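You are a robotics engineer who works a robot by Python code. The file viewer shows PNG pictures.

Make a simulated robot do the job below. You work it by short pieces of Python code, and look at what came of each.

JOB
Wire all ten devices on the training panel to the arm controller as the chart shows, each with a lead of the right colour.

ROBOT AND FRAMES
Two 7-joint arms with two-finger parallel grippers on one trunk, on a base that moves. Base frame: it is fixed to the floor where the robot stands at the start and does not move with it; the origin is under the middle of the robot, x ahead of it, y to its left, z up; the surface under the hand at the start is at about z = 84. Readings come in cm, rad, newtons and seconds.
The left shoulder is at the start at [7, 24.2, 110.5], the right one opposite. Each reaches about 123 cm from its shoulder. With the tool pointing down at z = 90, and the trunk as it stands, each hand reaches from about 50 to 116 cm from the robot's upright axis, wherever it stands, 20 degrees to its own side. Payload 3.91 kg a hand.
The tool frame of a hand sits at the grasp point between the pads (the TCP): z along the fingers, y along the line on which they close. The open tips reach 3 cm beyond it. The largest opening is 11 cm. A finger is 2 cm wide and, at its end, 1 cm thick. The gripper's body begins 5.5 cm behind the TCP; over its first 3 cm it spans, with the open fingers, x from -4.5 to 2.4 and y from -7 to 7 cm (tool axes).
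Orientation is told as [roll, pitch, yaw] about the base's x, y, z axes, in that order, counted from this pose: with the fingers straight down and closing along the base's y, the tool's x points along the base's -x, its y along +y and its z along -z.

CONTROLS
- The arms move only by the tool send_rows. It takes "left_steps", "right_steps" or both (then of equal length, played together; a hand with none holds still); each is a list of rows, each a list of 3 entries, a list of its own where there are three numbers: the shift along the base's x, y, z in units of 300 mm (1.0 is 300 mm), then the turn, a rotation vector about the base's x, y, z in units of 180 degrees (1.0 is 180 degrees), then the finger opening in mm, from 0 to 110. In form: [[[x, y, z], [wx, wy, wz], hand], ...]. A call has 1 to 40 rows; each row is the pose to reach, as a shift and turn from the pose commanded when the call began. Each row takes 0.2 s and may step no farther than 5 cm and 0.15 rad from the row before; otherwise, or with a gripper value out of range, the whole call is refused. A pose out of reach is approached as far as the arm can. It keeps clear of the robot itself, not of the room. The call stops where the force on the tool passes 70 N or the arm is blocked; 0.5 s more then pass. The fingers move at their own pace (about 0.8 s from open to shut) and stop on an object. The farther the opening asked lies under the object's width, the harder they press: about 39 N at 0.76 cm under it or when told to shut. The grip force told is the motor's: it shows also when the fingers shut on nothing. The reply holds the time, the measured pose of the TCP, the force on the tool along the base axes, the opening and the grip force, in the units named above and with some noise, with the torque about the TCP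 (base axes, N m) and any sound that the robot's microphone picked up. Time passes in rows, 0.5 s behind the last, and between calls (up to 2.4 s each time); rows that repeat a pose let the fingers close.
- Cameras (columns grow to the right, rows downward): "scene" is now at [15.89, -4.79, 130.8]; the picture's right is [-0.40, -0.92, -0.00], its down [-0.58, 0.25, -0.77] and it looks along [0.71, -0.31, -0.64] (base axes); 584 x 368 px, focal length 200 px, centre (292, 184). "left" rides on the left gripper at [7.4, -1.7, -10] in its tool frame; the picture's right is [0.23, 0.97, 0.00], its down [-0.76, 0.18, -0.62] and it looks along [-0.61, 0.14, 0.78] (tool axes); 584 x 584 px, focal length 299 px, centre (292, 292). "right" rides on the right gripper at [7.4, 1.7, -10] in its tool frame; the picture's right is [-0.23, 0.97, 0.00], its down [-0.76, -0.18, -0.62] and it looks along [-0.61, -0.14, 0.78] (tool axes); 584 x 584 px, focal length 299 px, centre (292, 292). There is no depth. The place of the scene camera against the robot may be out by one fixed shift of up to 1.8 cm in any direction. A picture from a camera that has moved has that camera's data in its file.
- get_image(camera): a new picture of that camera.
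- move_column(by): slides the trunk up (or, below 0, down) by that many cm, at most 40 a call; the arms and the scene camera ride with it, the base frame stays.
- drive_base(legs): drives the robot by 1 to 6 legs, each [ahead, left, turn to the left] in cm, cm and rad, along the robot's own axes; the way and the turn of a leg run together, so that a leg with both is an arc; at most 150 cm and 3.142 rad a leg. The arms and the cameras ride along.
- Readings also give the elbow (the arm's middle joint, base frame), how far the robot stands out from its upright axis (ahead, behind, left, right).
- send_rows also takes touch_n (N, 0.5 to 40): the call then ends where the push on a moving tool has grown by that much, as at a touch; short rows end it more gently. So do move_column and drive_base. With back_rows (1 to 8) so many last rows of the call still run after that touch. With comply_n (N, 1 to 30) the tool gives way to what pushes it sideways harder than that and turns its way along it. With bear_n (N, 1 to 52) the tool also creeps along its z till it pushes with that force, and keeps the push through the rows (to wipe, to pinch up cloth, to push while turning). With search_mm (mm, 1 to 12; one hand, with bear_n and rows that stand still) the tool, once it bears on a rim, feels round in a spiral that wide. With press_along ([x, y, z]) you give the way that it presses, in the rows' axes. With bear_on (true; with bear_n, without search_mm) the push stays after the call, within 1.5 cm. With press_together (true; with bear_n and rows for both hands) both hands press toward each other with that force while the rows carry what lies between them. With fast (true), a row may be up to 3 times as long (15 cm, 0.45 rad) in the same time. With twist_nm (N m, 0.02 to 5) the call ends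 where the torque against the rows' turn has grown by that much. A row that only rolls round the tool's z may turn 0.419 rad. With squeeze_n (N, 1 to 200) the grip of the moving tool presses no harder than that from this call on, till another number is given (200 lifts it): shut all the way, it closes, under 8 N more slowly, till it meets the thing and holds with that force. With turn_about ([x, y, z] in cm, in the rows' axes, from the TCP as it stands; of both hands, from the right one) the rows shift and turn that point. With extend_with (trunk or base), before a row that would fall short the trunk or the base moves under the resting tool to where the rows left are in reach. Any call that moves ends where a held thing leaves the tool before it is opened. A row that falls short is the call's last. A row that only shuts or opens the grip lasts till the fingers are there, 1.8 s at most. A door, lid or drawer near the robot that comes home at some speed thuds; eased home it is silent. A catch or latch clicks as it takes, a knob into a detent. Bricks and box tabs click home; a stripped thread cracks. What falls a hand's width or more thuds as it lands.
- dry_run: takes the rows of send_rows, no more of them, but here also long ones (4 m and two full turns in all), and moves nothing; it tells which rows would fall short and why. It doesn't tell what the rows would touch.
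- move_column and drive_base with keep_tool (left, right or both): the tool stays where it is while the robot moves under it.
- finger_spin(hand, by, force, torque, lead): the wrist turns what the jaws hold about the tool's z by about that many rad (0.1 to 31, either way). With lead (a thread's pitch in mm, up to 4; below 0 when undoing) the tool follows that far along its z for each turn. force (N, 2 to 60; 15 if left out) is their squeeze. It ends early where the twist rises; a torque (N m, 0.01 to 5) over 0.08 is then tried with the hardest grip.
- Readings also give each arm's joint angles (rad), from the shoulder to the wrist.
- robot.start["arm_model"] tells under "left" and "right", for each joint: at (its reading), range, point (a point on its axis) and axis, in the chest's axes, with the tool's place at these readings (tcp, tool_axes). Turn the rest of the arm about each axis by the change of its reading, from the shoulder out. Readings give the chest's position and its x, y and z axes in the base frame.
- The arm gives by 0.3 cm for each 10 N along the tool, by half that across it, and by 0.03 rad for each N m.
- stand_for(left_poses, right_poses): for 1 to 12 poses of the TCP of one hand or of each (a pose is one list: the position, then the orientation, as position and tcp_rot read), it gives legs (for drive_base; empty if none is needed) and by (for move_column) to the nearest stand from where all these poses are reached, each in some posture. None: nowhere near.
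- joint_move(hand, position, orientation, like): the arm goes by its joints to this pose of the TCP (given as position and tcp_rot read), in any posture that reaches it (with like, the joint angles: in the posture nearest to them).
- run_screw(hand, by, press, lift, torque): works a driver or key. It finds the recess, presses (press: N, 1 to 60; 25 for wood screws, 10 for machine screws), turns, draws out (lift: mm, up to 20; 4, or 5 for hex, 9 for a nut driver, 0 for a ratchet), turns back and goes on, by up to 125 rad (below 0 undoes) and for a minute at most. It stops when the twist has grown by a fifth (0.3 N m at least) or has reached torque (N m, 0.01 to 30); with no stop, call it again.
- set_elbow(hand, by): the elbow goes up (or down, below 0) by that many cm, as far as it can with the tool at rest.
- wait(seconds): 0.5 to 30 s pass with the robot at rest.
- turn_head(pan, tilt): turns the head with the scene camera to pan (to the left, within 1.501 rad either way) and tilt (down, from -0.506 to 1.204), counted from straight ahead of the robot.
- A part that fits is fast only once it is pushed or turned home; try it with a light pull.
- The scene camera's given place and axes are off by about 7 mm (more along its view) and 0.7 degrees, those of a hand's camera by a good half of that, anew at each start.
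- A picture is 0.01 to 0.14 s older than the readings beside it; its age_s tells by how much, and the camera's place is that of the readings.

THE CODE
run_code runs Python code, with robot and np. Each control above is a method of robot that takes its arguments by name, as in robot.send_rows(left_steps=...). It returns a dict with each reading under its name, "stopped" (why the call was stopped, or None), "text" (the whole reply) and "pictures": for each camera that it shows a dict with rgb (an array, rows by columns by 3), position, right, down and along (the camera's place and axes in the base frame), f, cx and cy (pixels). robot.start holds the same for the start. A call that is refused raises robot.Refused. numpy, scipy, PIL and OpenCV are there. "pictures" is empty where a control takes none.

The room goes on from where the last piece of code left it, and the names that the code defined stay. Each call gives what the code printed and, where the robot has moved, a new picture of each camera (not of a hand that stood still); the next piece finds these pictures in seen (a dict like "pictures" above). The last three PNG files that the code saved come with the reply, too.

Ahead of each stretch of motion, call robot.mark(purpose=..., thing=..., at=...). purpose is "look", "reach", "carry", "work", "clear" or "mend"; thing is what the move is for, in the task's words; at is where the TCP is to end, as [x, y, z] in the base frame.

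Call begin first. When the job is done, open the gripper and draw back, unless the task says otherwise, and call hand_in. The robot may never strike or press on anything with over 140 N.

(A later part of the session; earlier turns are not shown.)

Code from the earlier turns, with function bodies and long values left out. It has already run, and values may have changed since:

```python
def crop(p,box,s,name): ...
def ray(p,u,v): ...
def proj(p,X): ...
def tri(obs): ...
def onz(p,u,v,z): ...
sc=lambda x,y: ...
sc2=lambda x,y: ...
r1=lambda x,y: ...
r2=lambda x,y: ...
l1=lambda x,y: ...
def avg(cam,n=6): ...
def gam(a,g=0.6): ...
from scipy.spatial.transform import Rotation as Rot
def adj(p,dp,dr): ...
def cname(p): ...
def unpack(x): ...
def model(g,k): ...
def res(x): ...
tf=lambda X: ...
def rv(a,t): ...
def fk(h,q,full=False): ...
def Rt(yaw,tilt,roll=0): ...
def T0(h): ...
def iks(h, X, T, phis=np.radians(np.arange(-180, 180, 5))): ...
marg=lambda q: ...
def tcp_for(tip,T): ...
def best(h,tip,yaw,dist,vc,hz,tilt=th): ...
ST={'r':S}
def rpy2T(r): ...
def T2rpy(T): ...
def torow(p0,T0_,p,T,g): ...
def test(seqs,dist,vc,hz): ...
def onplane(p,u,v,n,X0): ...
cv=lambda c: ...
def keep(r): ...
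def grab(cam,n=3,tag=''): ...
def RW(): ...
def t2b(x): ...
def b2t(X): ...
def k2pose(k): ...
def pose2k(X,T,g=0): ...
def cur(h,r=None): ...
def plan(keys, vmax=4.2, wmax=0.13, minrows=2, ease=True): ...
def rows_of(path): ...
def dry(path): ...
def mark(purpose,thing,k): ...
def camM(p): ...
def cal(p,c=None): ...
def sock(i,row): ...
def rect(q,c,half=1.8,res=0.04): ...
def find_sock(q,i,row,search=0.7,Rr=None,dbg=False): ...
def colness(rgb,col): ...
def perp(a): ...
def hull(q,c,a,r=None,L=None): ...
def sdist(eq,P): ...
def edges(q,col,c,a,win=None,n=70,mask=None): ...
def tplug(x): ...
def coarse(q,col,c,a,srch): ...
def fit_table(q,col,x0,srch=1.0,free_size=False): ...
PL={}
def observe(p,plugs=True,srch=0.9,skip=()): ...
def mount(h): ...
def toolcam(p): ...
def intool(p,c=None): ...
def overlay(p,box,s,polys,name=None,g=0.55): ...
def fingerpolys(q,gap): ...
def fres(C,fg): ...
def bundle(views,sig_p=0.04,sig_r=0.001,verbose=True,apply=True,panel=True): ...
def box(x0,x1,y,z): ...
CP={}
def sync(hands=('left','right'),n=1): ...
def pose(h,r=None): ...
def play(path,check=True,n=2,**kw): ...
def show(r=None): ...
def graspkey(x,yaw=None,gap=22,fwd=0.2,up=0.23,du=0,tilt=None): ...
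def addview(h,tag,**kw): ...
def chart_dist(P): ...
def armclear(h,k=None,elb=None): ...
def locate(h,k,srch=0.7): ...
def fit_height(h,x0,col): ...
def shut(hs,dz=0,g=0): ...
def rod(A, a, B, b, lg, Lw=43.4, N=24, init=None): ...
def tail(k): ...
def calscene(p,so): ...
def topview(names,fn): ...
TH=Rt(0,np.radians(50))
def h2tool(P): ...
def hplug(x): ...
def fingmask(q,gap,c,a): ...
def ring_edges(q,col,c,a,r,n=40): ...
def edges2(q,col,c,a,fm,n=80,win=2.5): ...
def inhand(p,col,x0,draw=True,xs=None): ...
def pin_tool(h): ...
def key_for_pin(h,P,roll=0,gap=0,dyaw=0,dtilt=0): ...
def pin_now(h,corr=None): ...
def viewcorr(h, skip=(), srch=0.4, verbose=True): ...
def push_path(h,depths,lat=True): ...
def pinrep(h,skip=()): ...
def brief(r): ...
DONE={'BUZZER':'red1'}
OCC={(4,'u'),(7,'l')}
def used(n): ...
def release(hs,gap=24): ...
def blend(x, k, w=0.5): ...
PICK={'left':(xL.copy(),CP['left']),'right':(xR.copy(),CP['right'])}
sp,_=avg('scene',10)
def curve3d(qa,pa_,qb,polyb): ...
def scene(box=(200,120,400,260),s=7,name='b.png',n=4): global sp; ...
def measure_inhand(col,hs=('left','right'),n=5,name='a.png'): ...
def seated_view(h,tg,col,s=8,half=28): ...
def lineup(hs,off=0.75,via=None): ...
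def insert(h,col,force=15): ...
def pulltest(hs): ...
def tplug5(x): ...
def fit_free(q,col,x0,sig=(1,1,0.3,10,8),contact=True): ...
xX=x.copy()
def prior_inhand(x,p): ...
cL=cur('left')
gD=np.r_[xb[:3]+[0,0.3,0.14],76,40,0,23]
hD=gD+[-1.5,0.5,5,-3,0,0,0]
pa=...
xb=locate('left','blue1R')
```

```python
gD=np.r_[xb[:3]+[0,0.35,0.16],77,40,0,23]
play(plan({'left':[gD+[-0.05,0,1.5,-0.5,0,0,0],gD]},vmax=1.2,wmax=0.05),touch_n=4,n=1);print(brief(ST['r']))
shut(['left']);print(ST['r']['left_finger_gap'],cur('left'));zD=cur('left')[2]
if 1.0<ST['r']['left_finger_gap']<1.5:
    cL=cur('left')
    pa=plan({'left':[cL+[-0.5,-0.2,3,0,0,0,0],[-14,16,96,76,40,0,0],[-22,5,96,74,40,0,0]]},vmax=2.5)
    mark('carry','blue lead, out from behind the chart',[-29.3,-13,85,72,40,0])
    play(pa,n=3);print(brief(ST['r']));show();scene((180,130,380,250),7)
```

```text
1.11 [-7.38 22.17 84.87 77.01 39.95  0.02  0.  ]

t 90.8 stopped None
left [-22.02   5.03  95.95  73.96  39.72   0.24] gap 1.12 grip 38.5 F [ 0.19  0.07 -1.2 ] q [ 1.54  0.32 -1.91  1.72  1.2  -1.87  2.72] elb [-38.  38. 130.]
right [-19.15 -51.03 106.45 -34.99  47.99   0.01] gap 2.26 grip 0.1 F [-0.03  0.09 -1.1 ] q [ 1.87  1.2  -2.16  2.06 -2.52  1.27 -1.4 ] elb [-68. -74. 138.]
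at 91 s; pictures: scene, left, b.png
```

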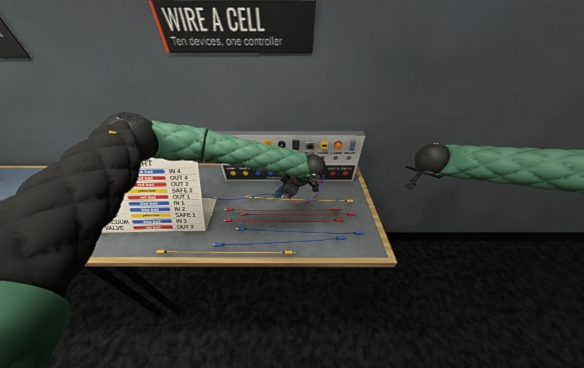

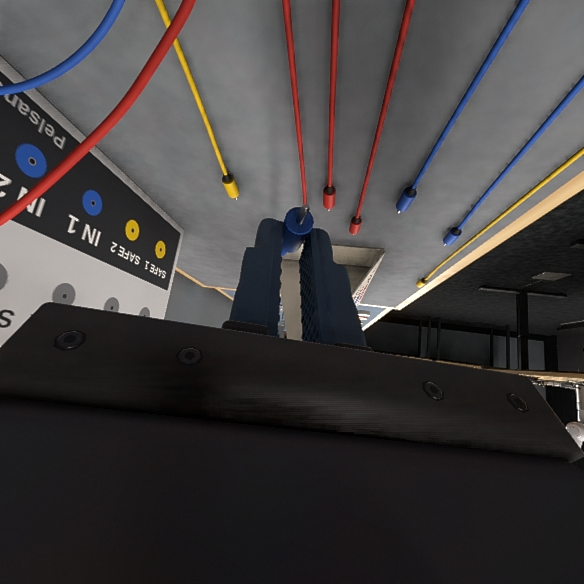

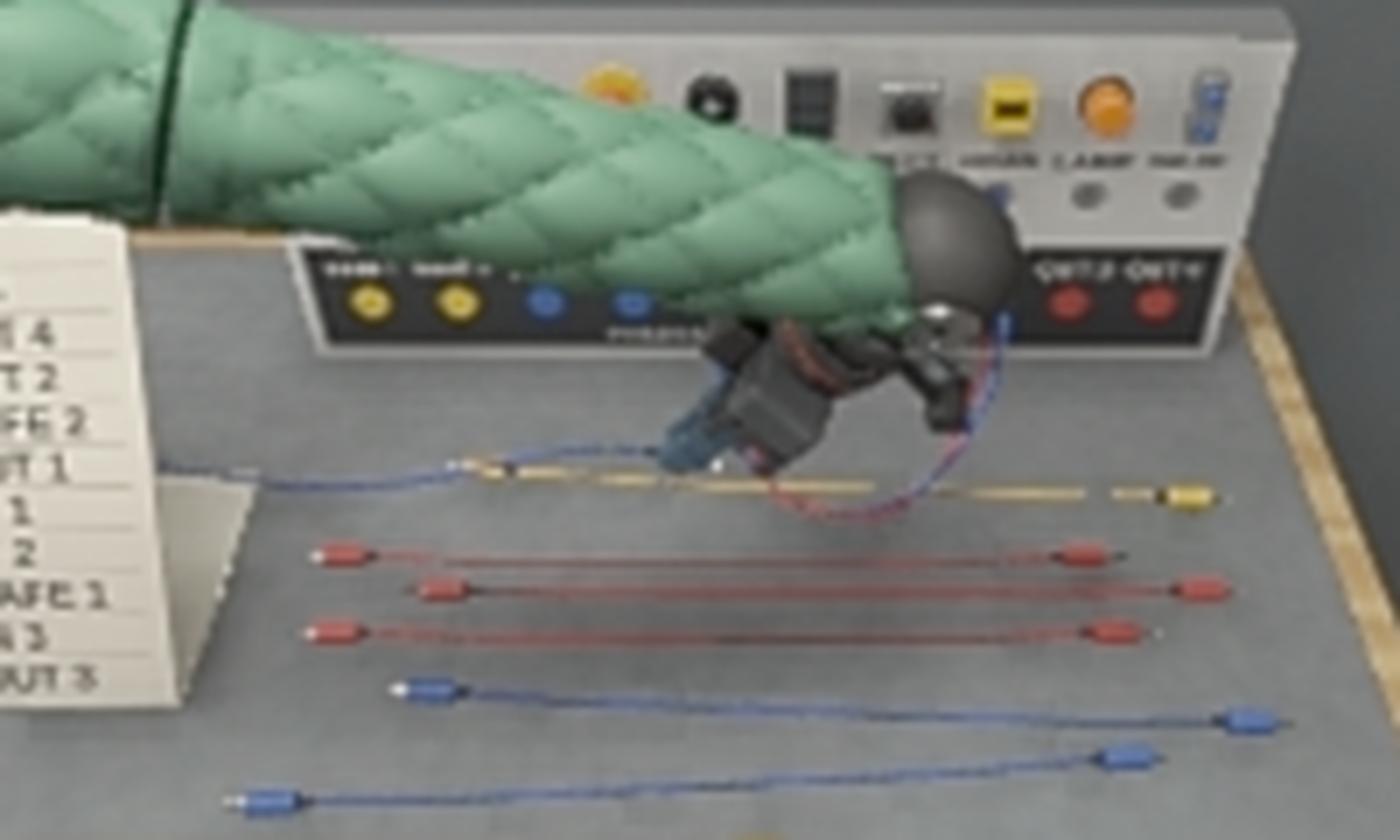

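```python
pa=plan({'left':[[-19.5,-2,99.5,76,40,0,0],[-19.5,-10.5,99.5,76,40,0,0]]},vmax=2.0)
play(pa,n=3);print(brief(ST['r']));show();scene((180,130,380,250),7)
```

```text
t 93.5 stopped None
left [-19.68 -10.63  99.64  75.72  40.    -0.06] gap 1.12 grip 39.2 F [-0.13  0.06  1.1 ] q [ 1.66  0.01 -2.    1.45  1.44 -1.8   2.75] elb [-36.  21. 137.]
right [-19.17 -51.04 106.45 -35.    47.99   0.01] gap 2.26 grip 0.0 F [ 0.07 -0.19 -1.  ] q [ 1.86  1.2  -2.16  2.06 -2.52  1.27 -1.4 ] elb [-68. -74. 138.]
at 94 s; pictures: scene, left, b.png
```

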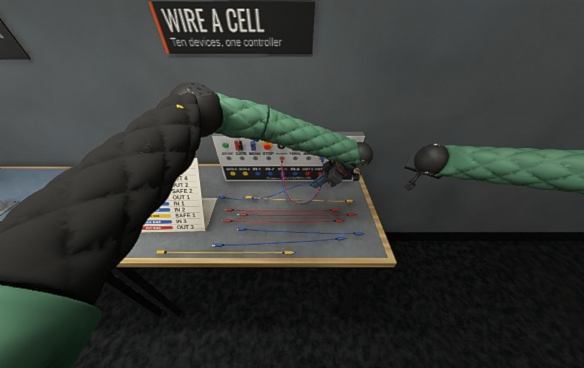

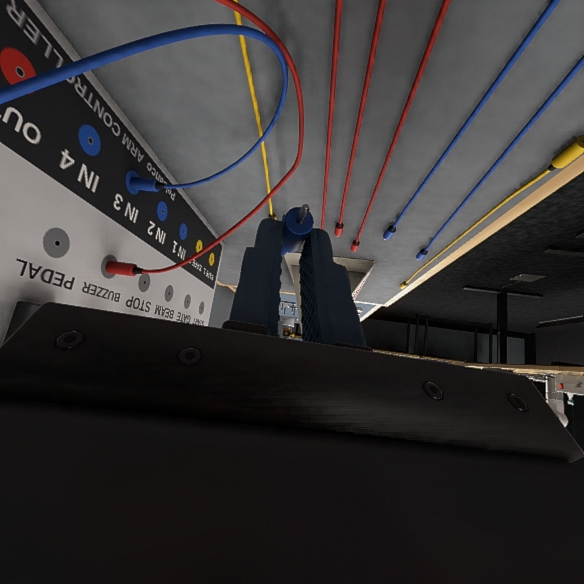

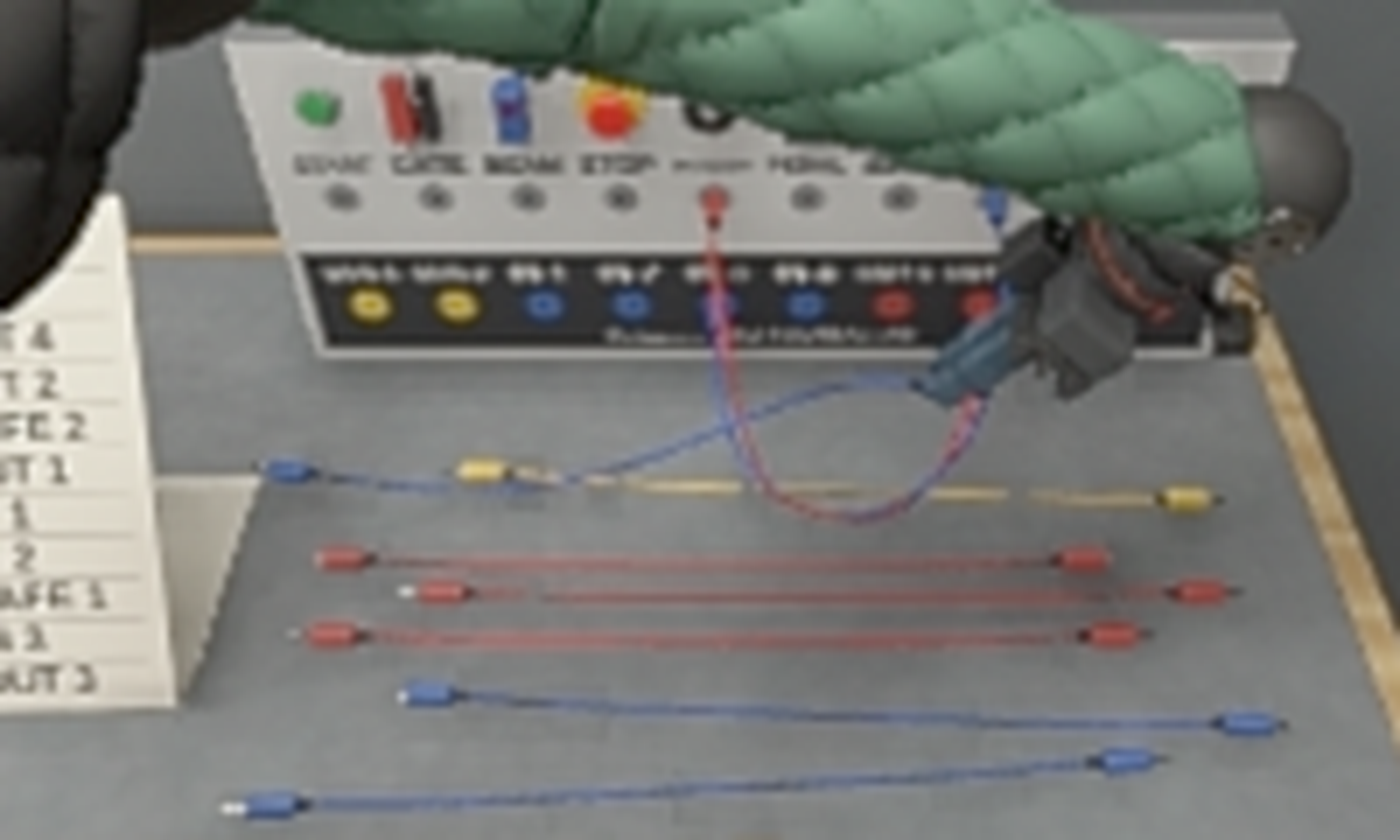

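```python
sD=np.array([-29.2,-14,zD+0.05,83,40,0,0])
pa=plan({'left':[[-26.5,-12.5,94,79,40,0,0],sD+[0,0,1.8,0,0,0,0]]},vmax=3);pb=plan({'left':[[-26.5,-12.5,94,79,40,0,0],sD]})
print(dry(pb))
mark('carry','blue lead, laid in front for a new grip',sD)
play(pa,n=1)
play(plan({'left':[sD]},vmax=0.8),touch_n=3,n=2);print(brief(ST['r']));show()
scene((180,130,380,250),7)
```

```text
every row is in reach

t 96.9 stopped None
left [-29.25 -13.99  84.95  83.11  39.8   -0.39] gap 1.12 grip 39.3 F [ 0.1  -0.28  0.  ] q [ 1.47 -0.08 -2.06  1.43  1.42 -1.77  3.01] elb [-37.  16. 126.]
right [-19.15 -51.03 106.45 -34.99  47.99   0.01] gap 2.26 grip 0.1 F [-0.18 -0.38 -0.7 ] q [ 1.88  1.2  -2.17  2.06 -2.52  1.27 -1.4 ] elb [-68. -74. 138.]
at 97 s; pictures: scene, left, b.png
```

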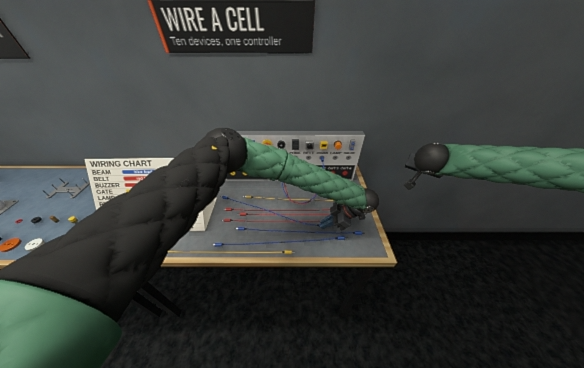

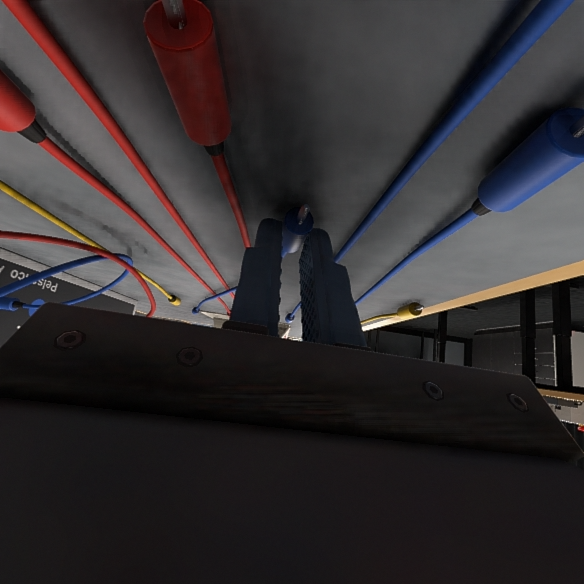

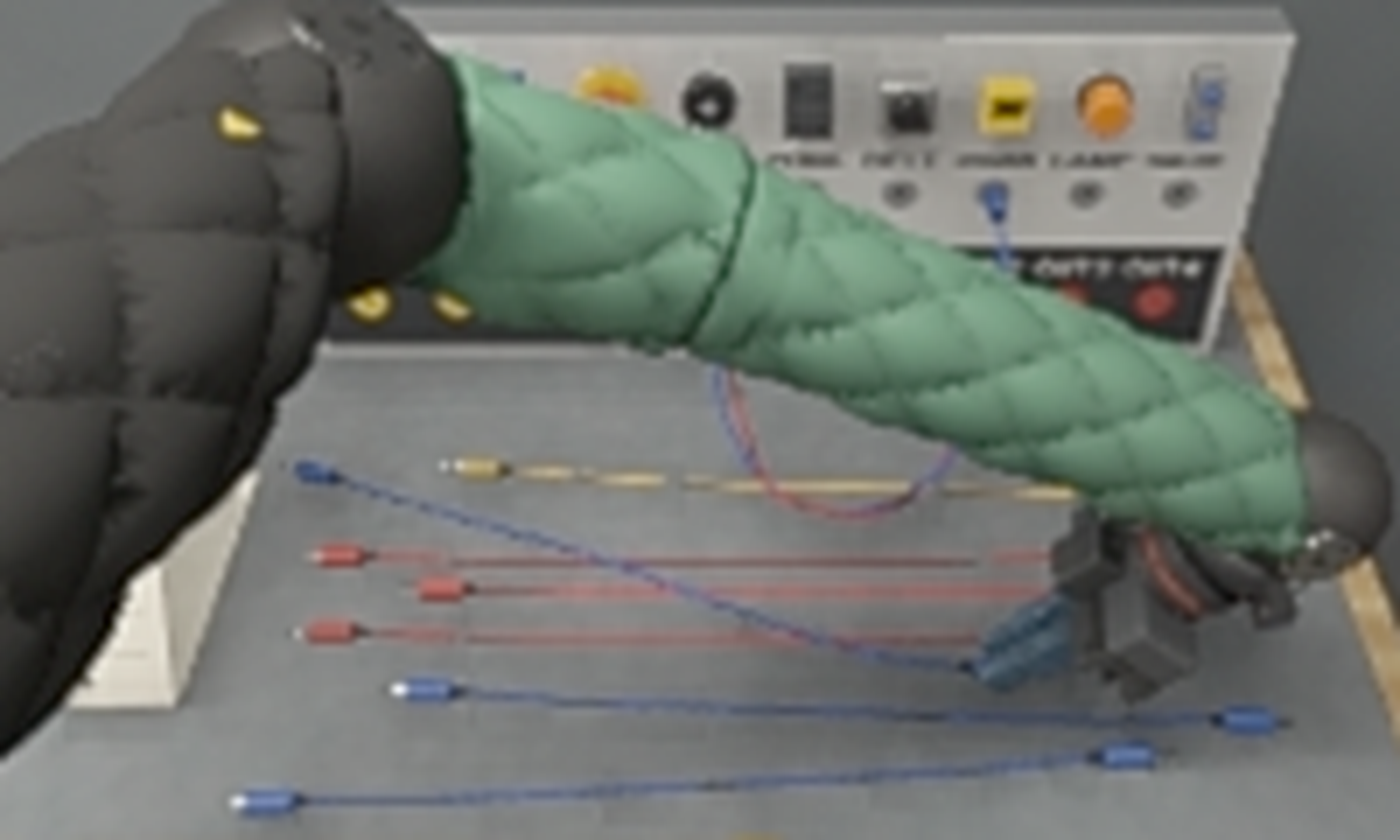

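```python
q=cal(sp);PL['blue1L']=np.r_[b2t(onz(q,180+315/7,130+472/7,84.7)),70.];PL['blue1R']=np.array([-29.3,-14.35,84.7,-97.]);print(PL['blue1L'])
cL=cur('left');cL[6]=23
gL=graspkey(PL['y1L']);gR=graspkey(PL['y1R'])
def along(g,d,up=0,dy=0,dt=0): return g+np.r_[d*np.cos(np.radians(g[3])),d*np.sin(np.radians(g[3])),up,dy,dt,0,0]
mark('clear','blue lead',cL+[0,0,4,0,0,0,0])
release(['left'],23)
pa=plan({'left':[cL+[0,0.3,3,-2,0,0,0],[-26,6,96,76,44,0,22],[-16,24,96,82,48,0,22],along(gL,6.3,3.8),along(gL,2.5,2.0)],
         'right':[cur('right')+[0.1,0.3,-0.3,-2,0,0,0],[-17.5,-45,101,-60,49,0,22],[-15.8,-39.5,93,-85,50,0,22],along(gR,8.5,3.0),along(gR,2.5,1.8)]},vmax=3.5)
print(len(pa['left']))
mark('reach','yellow lead',gL)
play(pa,n=3);print(brief(ST['r']));show();scene((180,130,380,250),7)
xL=locate('left','y1L');xR=locate('right','y1R')
```

```text
[-12.49  30.57  84.7   70.  ]
19

t 101.8 stopped None
left [-12.09  21.96  86.9   86.76  50.32  -0.04] gap 2.33 grip 0.1 F [-0.95  0.3  -0.4 ] q [ 1.58  0.31 -2.24  1.41  1.26 -1.69  2.68] elb [-38.  38. 132.]
right [-15.04 -31.31  86.87 -92.85  49.86  -0.19] gap 2.26 grip 0.0 F [ 0.43 -0.91 -1.  ] q [ 1.44  0.54 -1.99  1.49 -2.07  1.85 -0.48] elb [-43. -49. 126.]
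y1L seen [-12.33  18.99  84.7   86.72] shift [ 0.03 -0.17  0.   -0.18] 43 0.44
y1R seen [-14.96 -28.7   84.7  -92.34] shift [-0.01  0.12  0.    0.77] 57 0.79
at 102 s; pictures: scene, right, left, b.png
```

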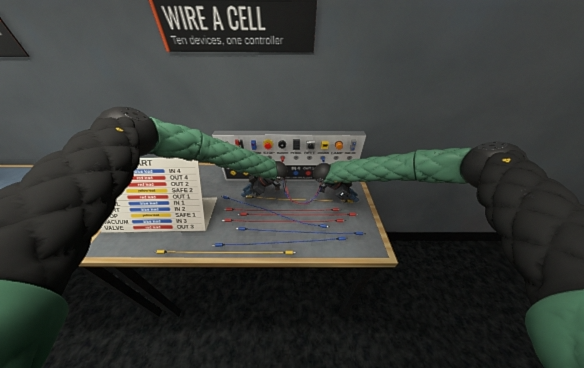

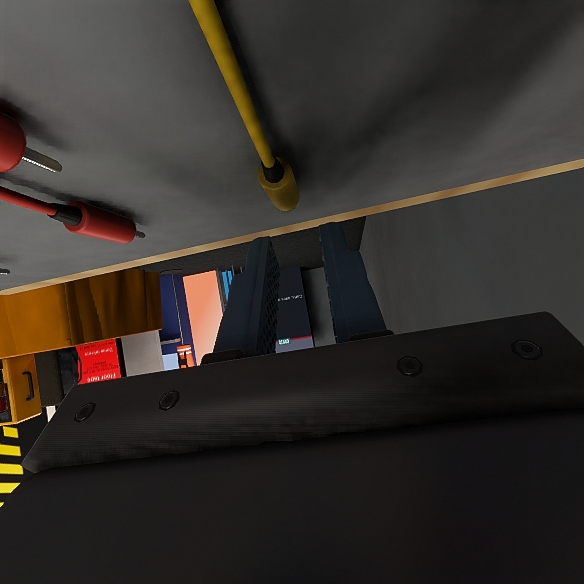

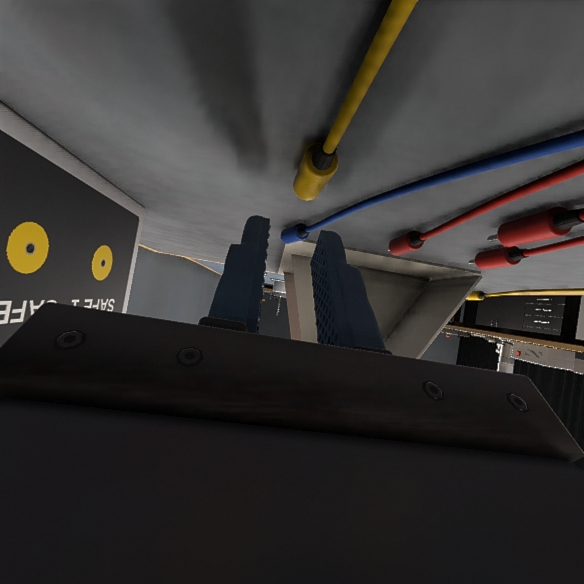

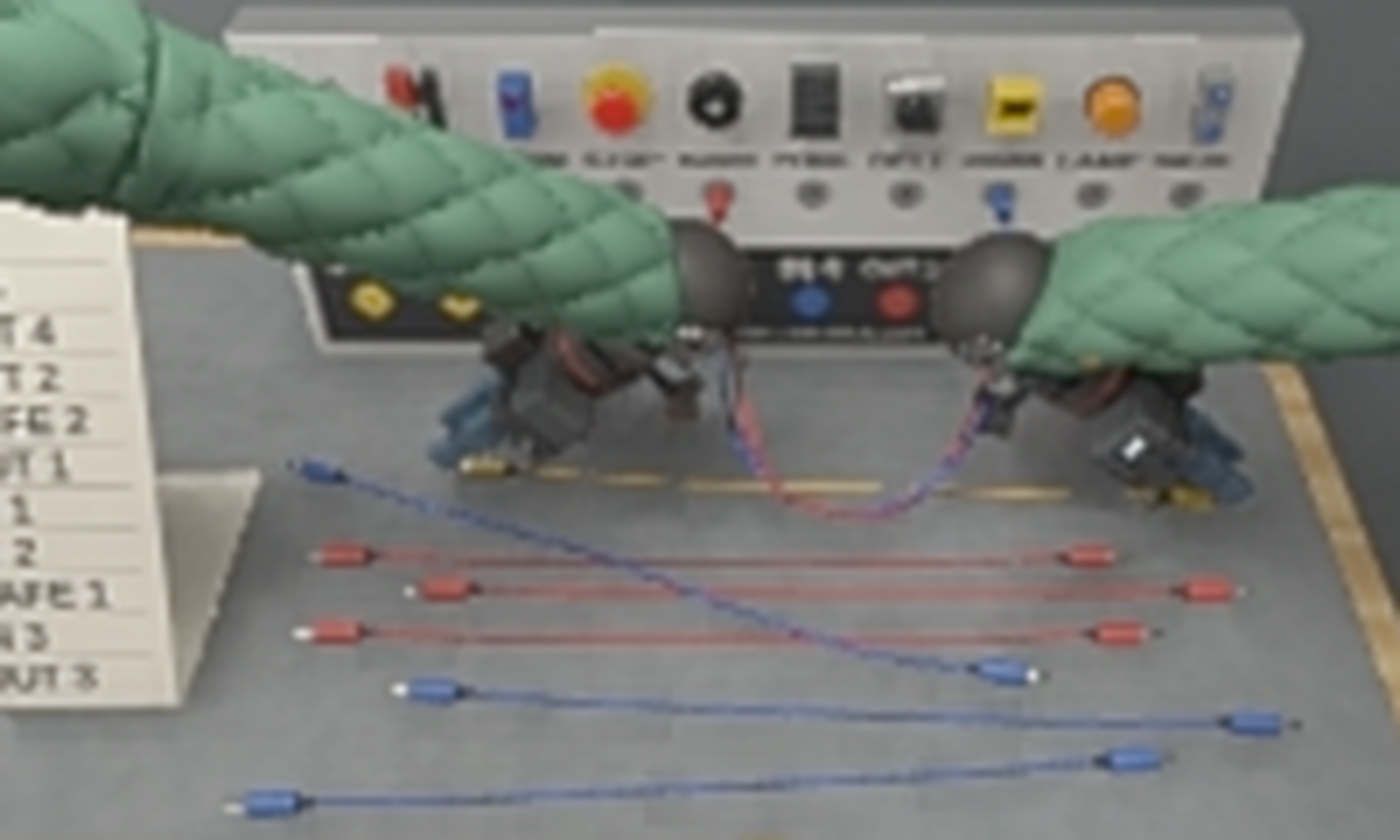

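```python
def descend_and_grip(xs,up=0.26,mid=(0.9,1.0),gap=22):
    g={h:graspkey(x,up=up,gap=gap) for h,x in xs.items()}
    play(plan({h:[along(g[h],*mid),g[h]] for h in g},vmax=1.2,wmax=0.05),touch_n=5,n=2);print(brief(ST['r']))
    PRE={h:CP[h] for h in g}
    for h in g: print(h,'tip-target',cur(h)[:4]-g[h][:4])
    if ST['r']['stopped'] or any(np.abs(cur(h)[:3]-g[h][:3]).max()>0.35 for h in g): print('NOT CLOSED');return False
    shut(list(g))
    for h in g: PICK[h]=(xs[h].copy(),CP[h])
    print({h:(ST['r'][h+'_finger_gap'],np.array(ST['r'][h+'_ft_force'])@RW()) for h in g})
    return all(1.0<ST['r'][h+'_finger_gap']<1.3 for h in g)
xL=blend(xL,'y1L',0.7);xR=blend(xR,'y1R',0.7)
print(descend_and_grip({'left':xL,'right':xR}));show();scene((220,130,380,240),8)
```

```text
left tip-target [-0.02 -0.05 -0.15 -0.09]
right tip-target [-0.01 -0.19 -0.06 -0.53]
{'left': (1.12, array([-0.37, -0.45,  0.5 ])), 'right': (1.16, array([-0.34, -0.54,  0.2 ]))}
True
t 104.2 stopped None
left [-12.31  19.28  84.79  86.62  49.81   0.18] gap 1.12 grip 39.3 F [-0.37 -0.45  0.5 ] q [ 1.55  0.27 -2.23  1.36  1.27 -1.69  2.7 ] elb [-37.  35. 130.]
right [-14.92 -28.95  85.11 -92.4   50.19   0.23] gap 1.16 grip 38.8 F [-0.34 -0.54  0.2 ] q [ 1.42  0.49 -1.99  1.45 -2.08  1.85 -0.46] elb [-42. -47. 125.]
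EXTRA {'left_mean force': [0.34, 0.25, 0.54], 'right_mean force': [0.05, 0.13, -0.1]}
at 104 s; pictures: scene, right, left, b.png
```

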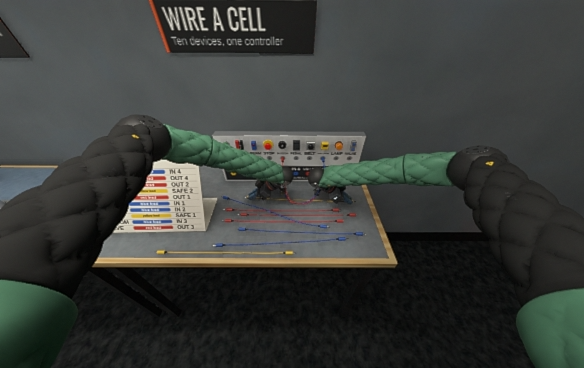

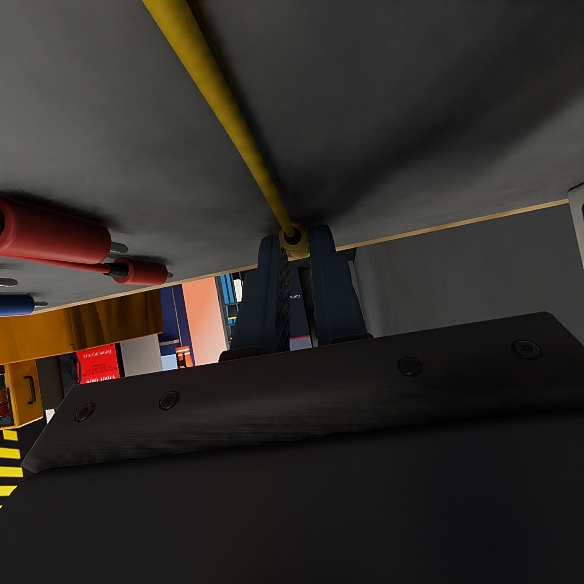

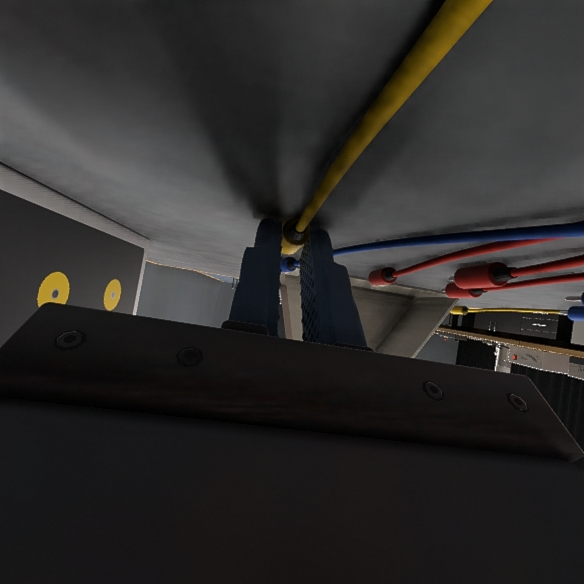

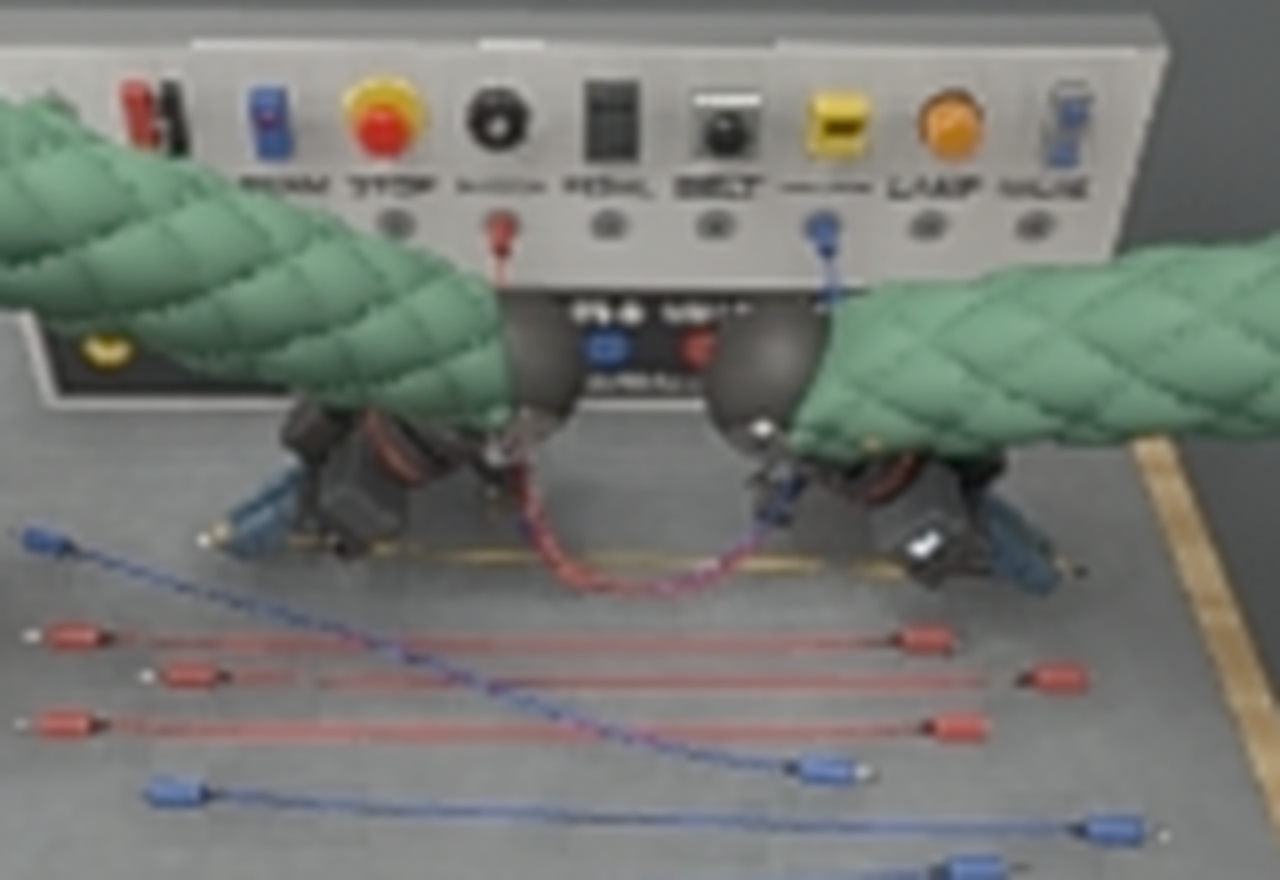

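```python
cL,cR=cur('left'),cur('right')
pa=plan({'left':[cL+[-0.3,0,1.8,0,0,0,0],[-17,19,87.3,83,49,0,0],[-22.5,18.3,88,76,49,0,0]],
         'right':[cR+[-0.3,0,1.8,0,0,0,0],[-19,-29,87.4,-87,49,0,0],[-23,-28.7,88,-78,49,0,0]]},vmax=2)
mark('carry','yellow lead, STOP to SAFE 1',[-3,cv(0),89.7,0,50,0])
play(pa,n=2,touch_n=3.5);print(brief(ST['r']));show();scene((220,130,380,240),8)
```

```text
t 109.7 stopped None
left [-22.53  18.25  88.03  76.32  48.99   0.  ] gap 1.12 grip 38.8 F [ 0.13 -0.06  0.1 ] q [ 1.63  0.35 -2.26  1.74  1.19 -1.7   2.82] elb [-38.  39. 134.]
right [-23.19 -28.88  87.81 -78.28  48.79  -0.18] gap 1.16 grip 39.4 F [0.34 0.54 0.5 ] q [ 1.52  0.59 -2.1   1.8  -2.15  1.8  -0.44] elb [-44. -52. 129.]
at 110 s; pictures: scene, right, left, b.png
```

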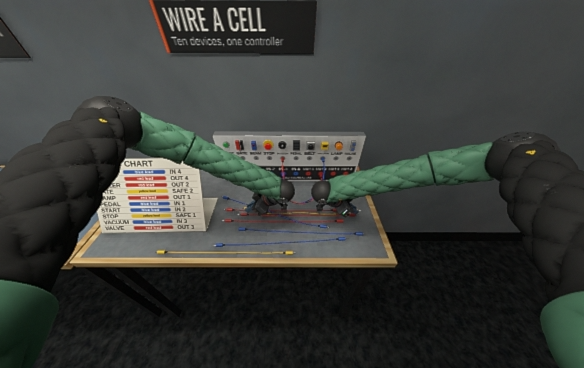

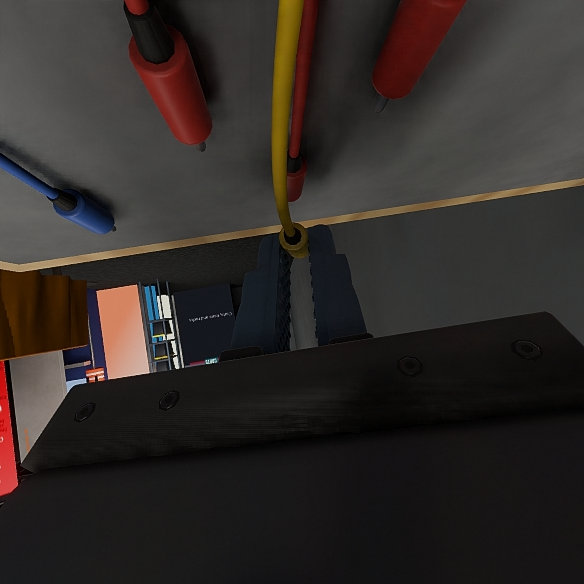

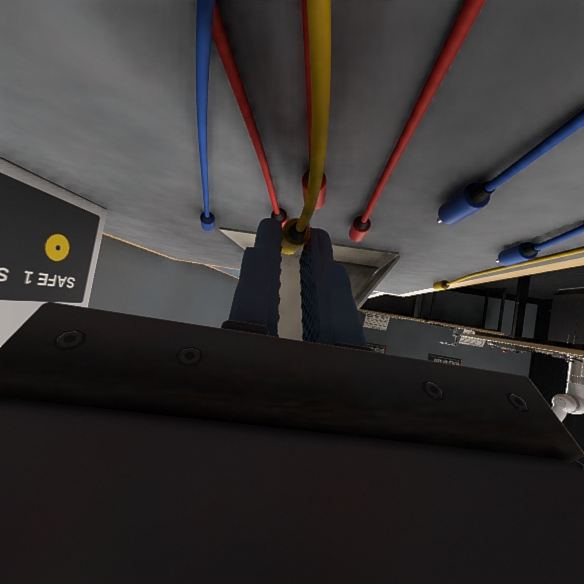

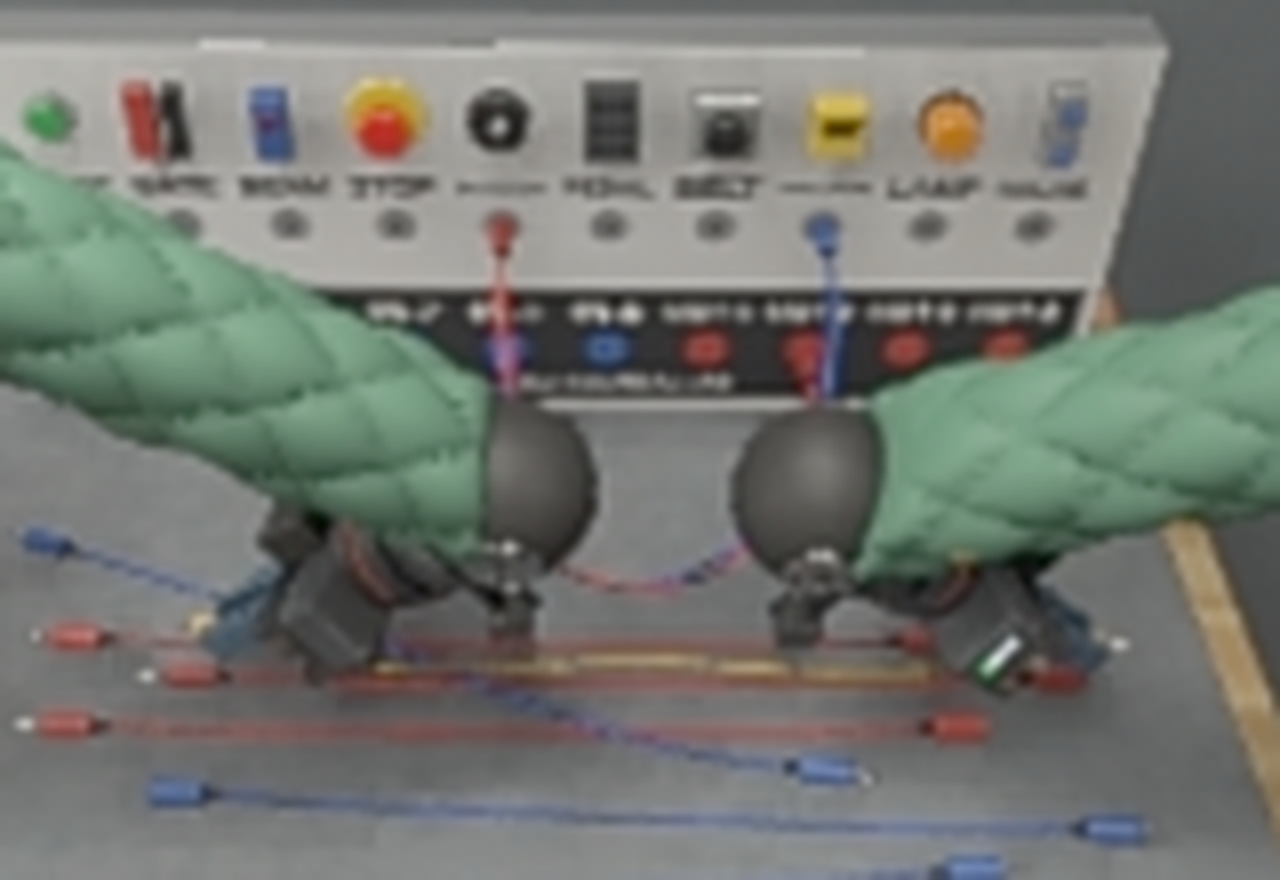

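```python
def track(h,ks):
    r=ST['r'];q=np.array(r[h+'_joint angles'],float);CH=np.array(r['chest axes']).T;cp=np.array(r['chest position'])
    X0,_=fk(h,q);off=pose(h)[0]-(cp+CH@X0);out=[]
    for k in ks:
        Xd,Td=k2pose(k);Xd=CH.T@(Xd-off-cp);Td=CH.T@Td
        for it in range(6):
            X,T,P,Ax=fk(h,q,True);J=np.vstack([np.cross(Ax,X-P).T/50,Ax.T]);e=np.r_[(Xd-X)/50,Rot.from_matrix(Td@T.T).as_rotvec()]
            q=q+J.T@np.linalg.solve(J@J.T+1e-4*np.eye(6),e)
        P=fk(h,q,True)[2];out.append((q.copy(),b2t(cp+off+CH@P[3])))
    return out
def handpts(k):
    X,T=k2pose(k);P=[[x,y,z] for x,z in[(2.4,-5.5),(-2.4,-5.5),(-4.5,-7.5),(-4.5,-10),(2.4,-10)] for y in(-5.7,5.7)]+[[x,y,3] for x in(-1,1) for y in(-2,2)]+[[8.5,y,-10] for y in(-3,3)]
    return b2t(X+np.array(P)@T.T)
def clear(pa):
    for h in pa:
        tr=track(h,pa[h]);d=[armclear(h,k,e) for k,(q,e) in zip(pa[h],tr)];hp=np.array([handpts(k) for k in pa[h]])
        print(h,'rows',len(d),'forearm axis to chart %.1f'%min(d),'hand to chart %.1f'%chart_dist(hp.reshape(-1,3)).min(),'body u max %.1f'%hp[:,:10,0].max(),'body z min %.1f'%hp[:,:10,2].min(),'cam z %.1f'%hp[:,-2:,2].min(),'q end',tr[-1][0],'elb',tr[-1][1].round())
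TG={'left':(0,'l'),'right':(3,'u')};ROLL={'left':22,'right':0}
K={'left':[[-22,20,98,55,49,0,0],[-13,25,100,22,49,12,0],[-6.5,28.5,95.3,0,49,22,0]],
   'right':[[-23,-20.5,101,-55,49,0,0],[-15,-1,104,-20,49,0,0],[-6.8,9.4,99.5,0,49,0,0]]}
pa=plan(K);clear(pa)
K2={'left':K['left']+[[-1.1,28.75,89.7,0,49,22,0]],'right':K['right']+[[-1.1,9.6,99.2,0,49,0,0]]}
pb=plan(K2);clear(pb);print(dry(pb))
```

```text
left rows 14 forearm axis to chart 11.7 hand to chart 2.2 body u max -11.3 body z min 93.4 cam z 91.8 q end [ 1.92  0.53 -2.59  1.81  0.51 -0.96  1.76] elb [-43.  50. 146.]
right rows 14 forearm axis to chart 26.0 hand to chart 19.3 body u max -11.6 body z min 93.7 cam z 92.1 q end [ 1.68  0.23 -2.07  1.64 -2.46  1.12 -1.31] elb [-36. -33. 137.]
left rows 16 forearm axis to chart 7.9 hand to chart 2.1 body u max -5.9 body z min 91.1 cam z 90.5 q end [ 1.8   0.47 -2.57  1.61  0.5  -0.87  1.75] elb [-41.  47. 141.]
right rows 16 forearm axis to chart 25.0 hand to chart 19.2 body u max -5.9 body z min 93.7 cam z 92.1 q end [ 1.66  0.19 -2.06  1.49 -2.42  1.03 -1.39] elb [-35. -32. 136.]
every row is in reach
at 110 s; pictures: scene
```

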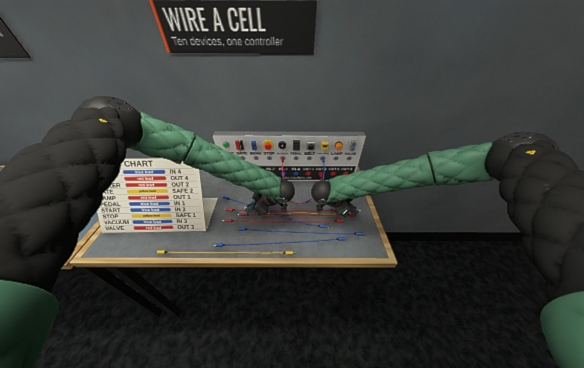

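```python
play(pa,n=1);print(brief(ST['r']));show();print(armclear('left'));scene((180,120,380,240),7)
measure_inhand('y')
```

```text
t 113.6 stopped None
left [-6.51 28.51 95.22 -0.28 48.84 21.68] gap 1.12 grip 39.9 F [ 0.25 -1.61 -0.3 ] q [ 1.67  0.75 -2.17  1.81  0.44 -1.11  1.43] elb [-49.  59. 135.]
right [-6.41  9.46 99.37 -0.03 49.01 -0.01] gap 1.16 grip 39.3 F [-0.06 -0.13  0.1 ] q [ 1.69  0.23 -2.08  1.65 -2.46  1.12 -1.29] elb [-37. -34. 138.]
11.038882075502952
left inhand [-0.17 -0.03 -0.19 -0.31  0.98] prior [-0.17  0.   -0.09  0.    0.19] bias 0.03 rs 0.38 n 33 29 rms 0.56 pin tip [ 2.43 -0.04 -0.14]
right inhand [-0.18 -0.03 -0.27 -0.34  0.88] prior [-0.17  0.   -0.4   0.   -0.19] bias 0.31 rs 0.40 n 35 30 rms 0.64 pin tip [ 2.42 -0.04 -0.23]
at 114 s; pictures: scene, right, left, b.png, a.png
```

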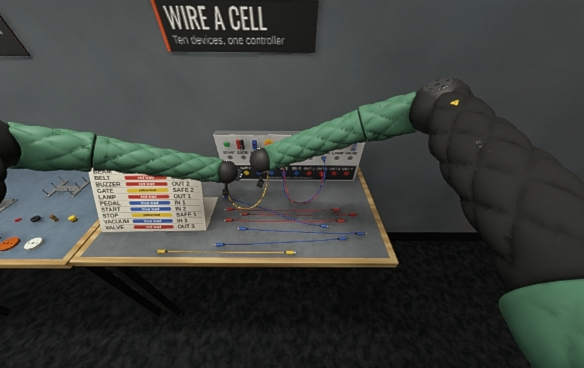

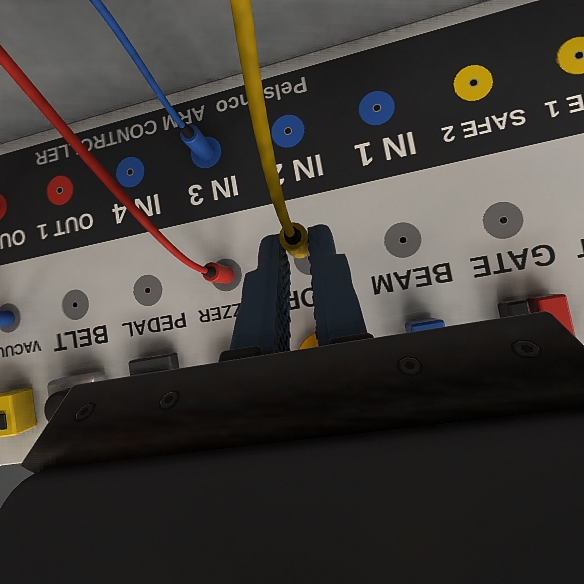

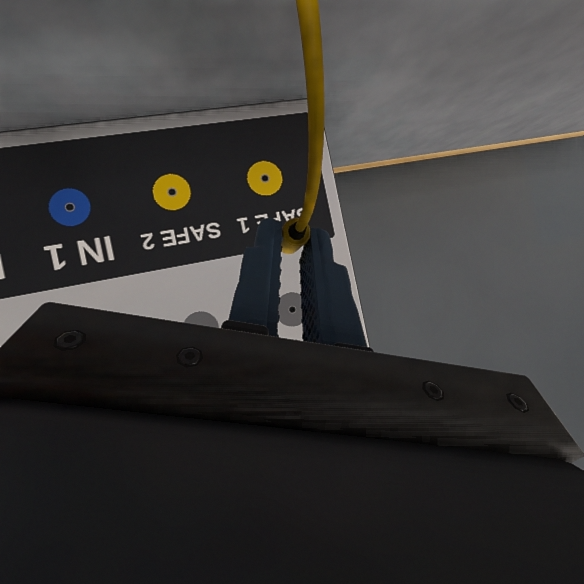

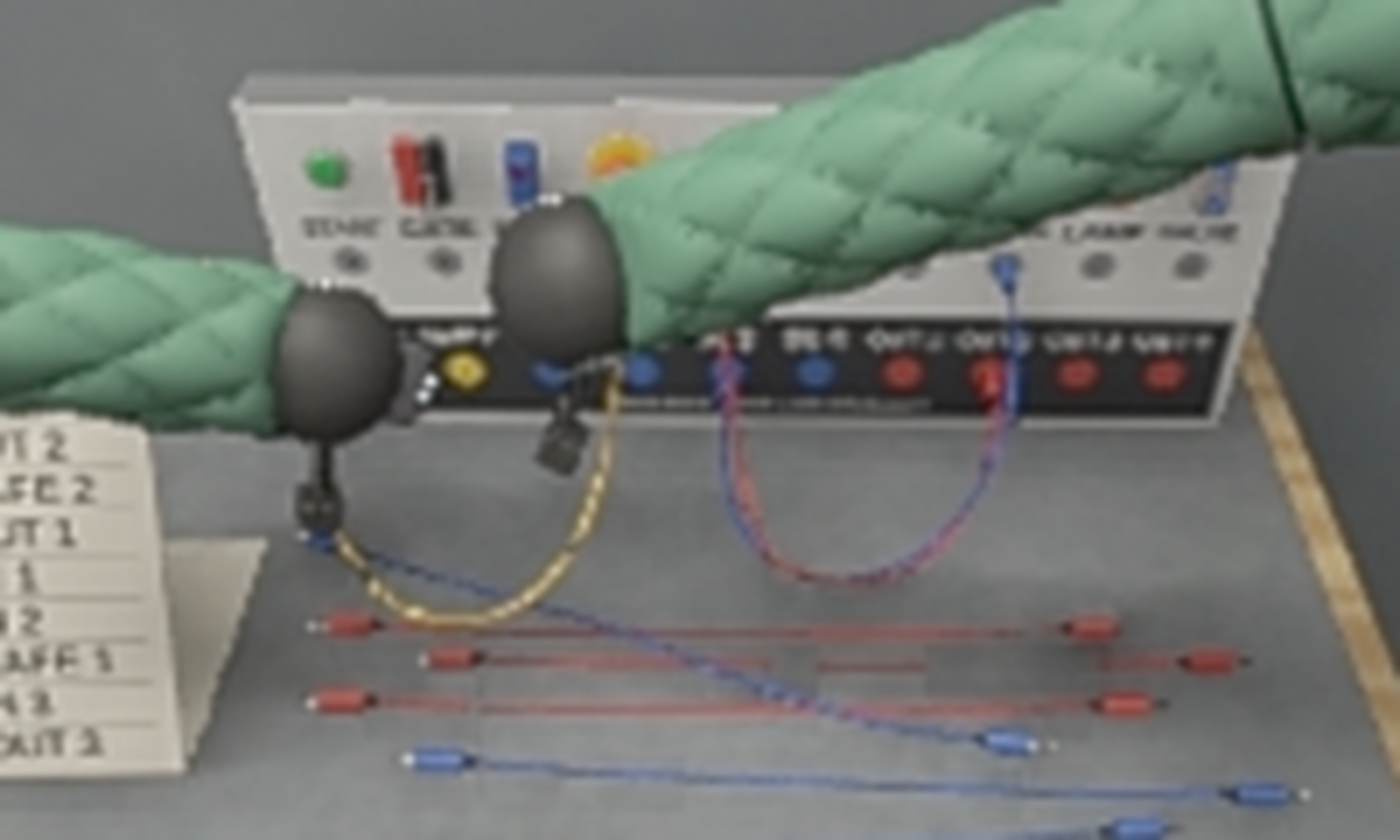

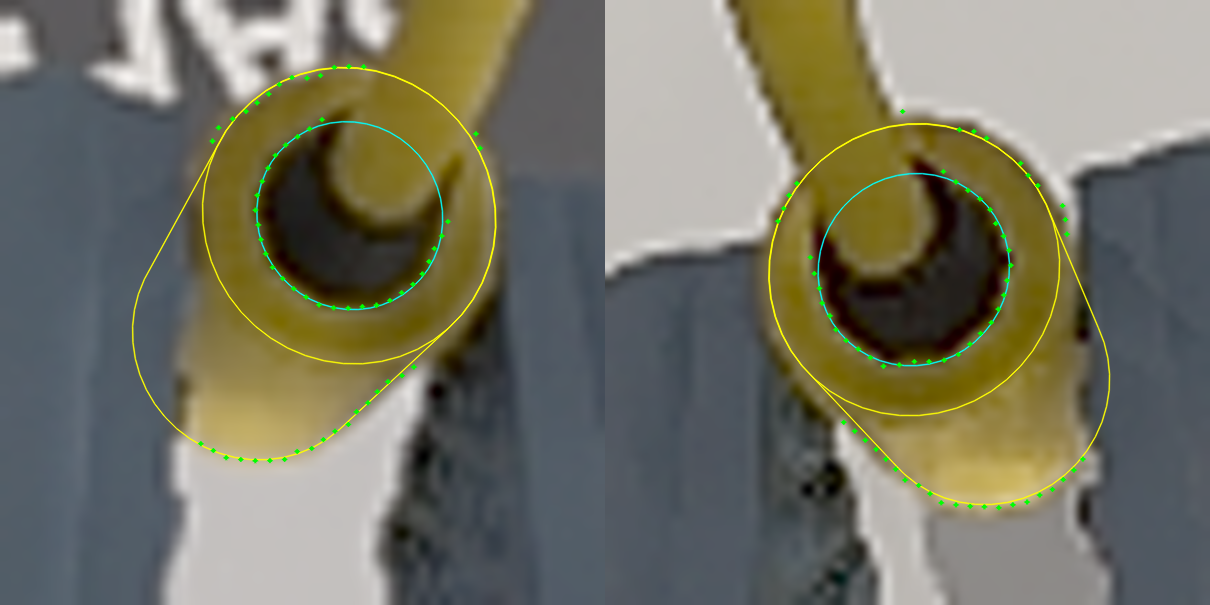

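```python
def lineup(hs,off=0.75,via=None,run=True):
    C={h:viewcorr(h,OCC,verbose=False) for h in hs}
    kk={h:key_for_pin(h,sock(*TG[h])+[-off,0,0]-0.5*C[h],roll=ROLL[h]) for h in hs}
    pa=plan({h:[kk[h]+np.r_[via[h] if via and h in via else [-1.0,0,0.4 if TG[h][1]=='l' else 0],0,0,0,0],kk[h]] for h in hs},vmax=2.2)
    if not run: return pa
    play(pa,n=3);print(brief(ST['r']))
    return {h:pinrep(h,OCC) for h in hs}
pa=lineup(['left','right'],run=False);clear({'left':np.vstack([pa['left'],pa['left'][-1]+[2.2,0,0,0,0,0,0]])})
e=lineup(['left','right']);print(armclear('left'),b2t(ST['r']['left_elbow']))
for h in TG: viewcorr(h,OCC)
```

```text
left rows 6 forearm axis to chart 6.4 hand to chart 2.1 body u max -5.7 body z min 90.9 cam z 90.3 q end [ 1.58  0.66 -2.17  1.62  0.43 -1.02  1.43] elb [-45.  55. 130.]

left (0, 'l') pin-socket [-0.76  0.03 -0.03] axis [1. 0. 0.] F [0.37 0.45 0.4 ] gap 1.12 corr [-0.01 -0.05  0.01]
right (3, 'u') pin-socket [-0.92  0.03  0.05] axis [1.   0.   0.01] F [-0.72 -0.68 -0.2 ] gap 1.16 corr [-0.04 -0.03 -0.06]
7.536331489348786 [-46.62  56.12 131.35]
left sockets [(1, 'l')] corr [-0.01 -0.05  0.01] rms 0.24
right sockets [(1, 'l'), (2, 'l'), (3, 'l'), (5, 'l'), (1, 'u'), (2, 'u'), (5, 'u'), (6, 'u')] corr [-0.04 -0.03 -0.06] rms 0.41
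at 115 s; pictures: scene, right, left
```

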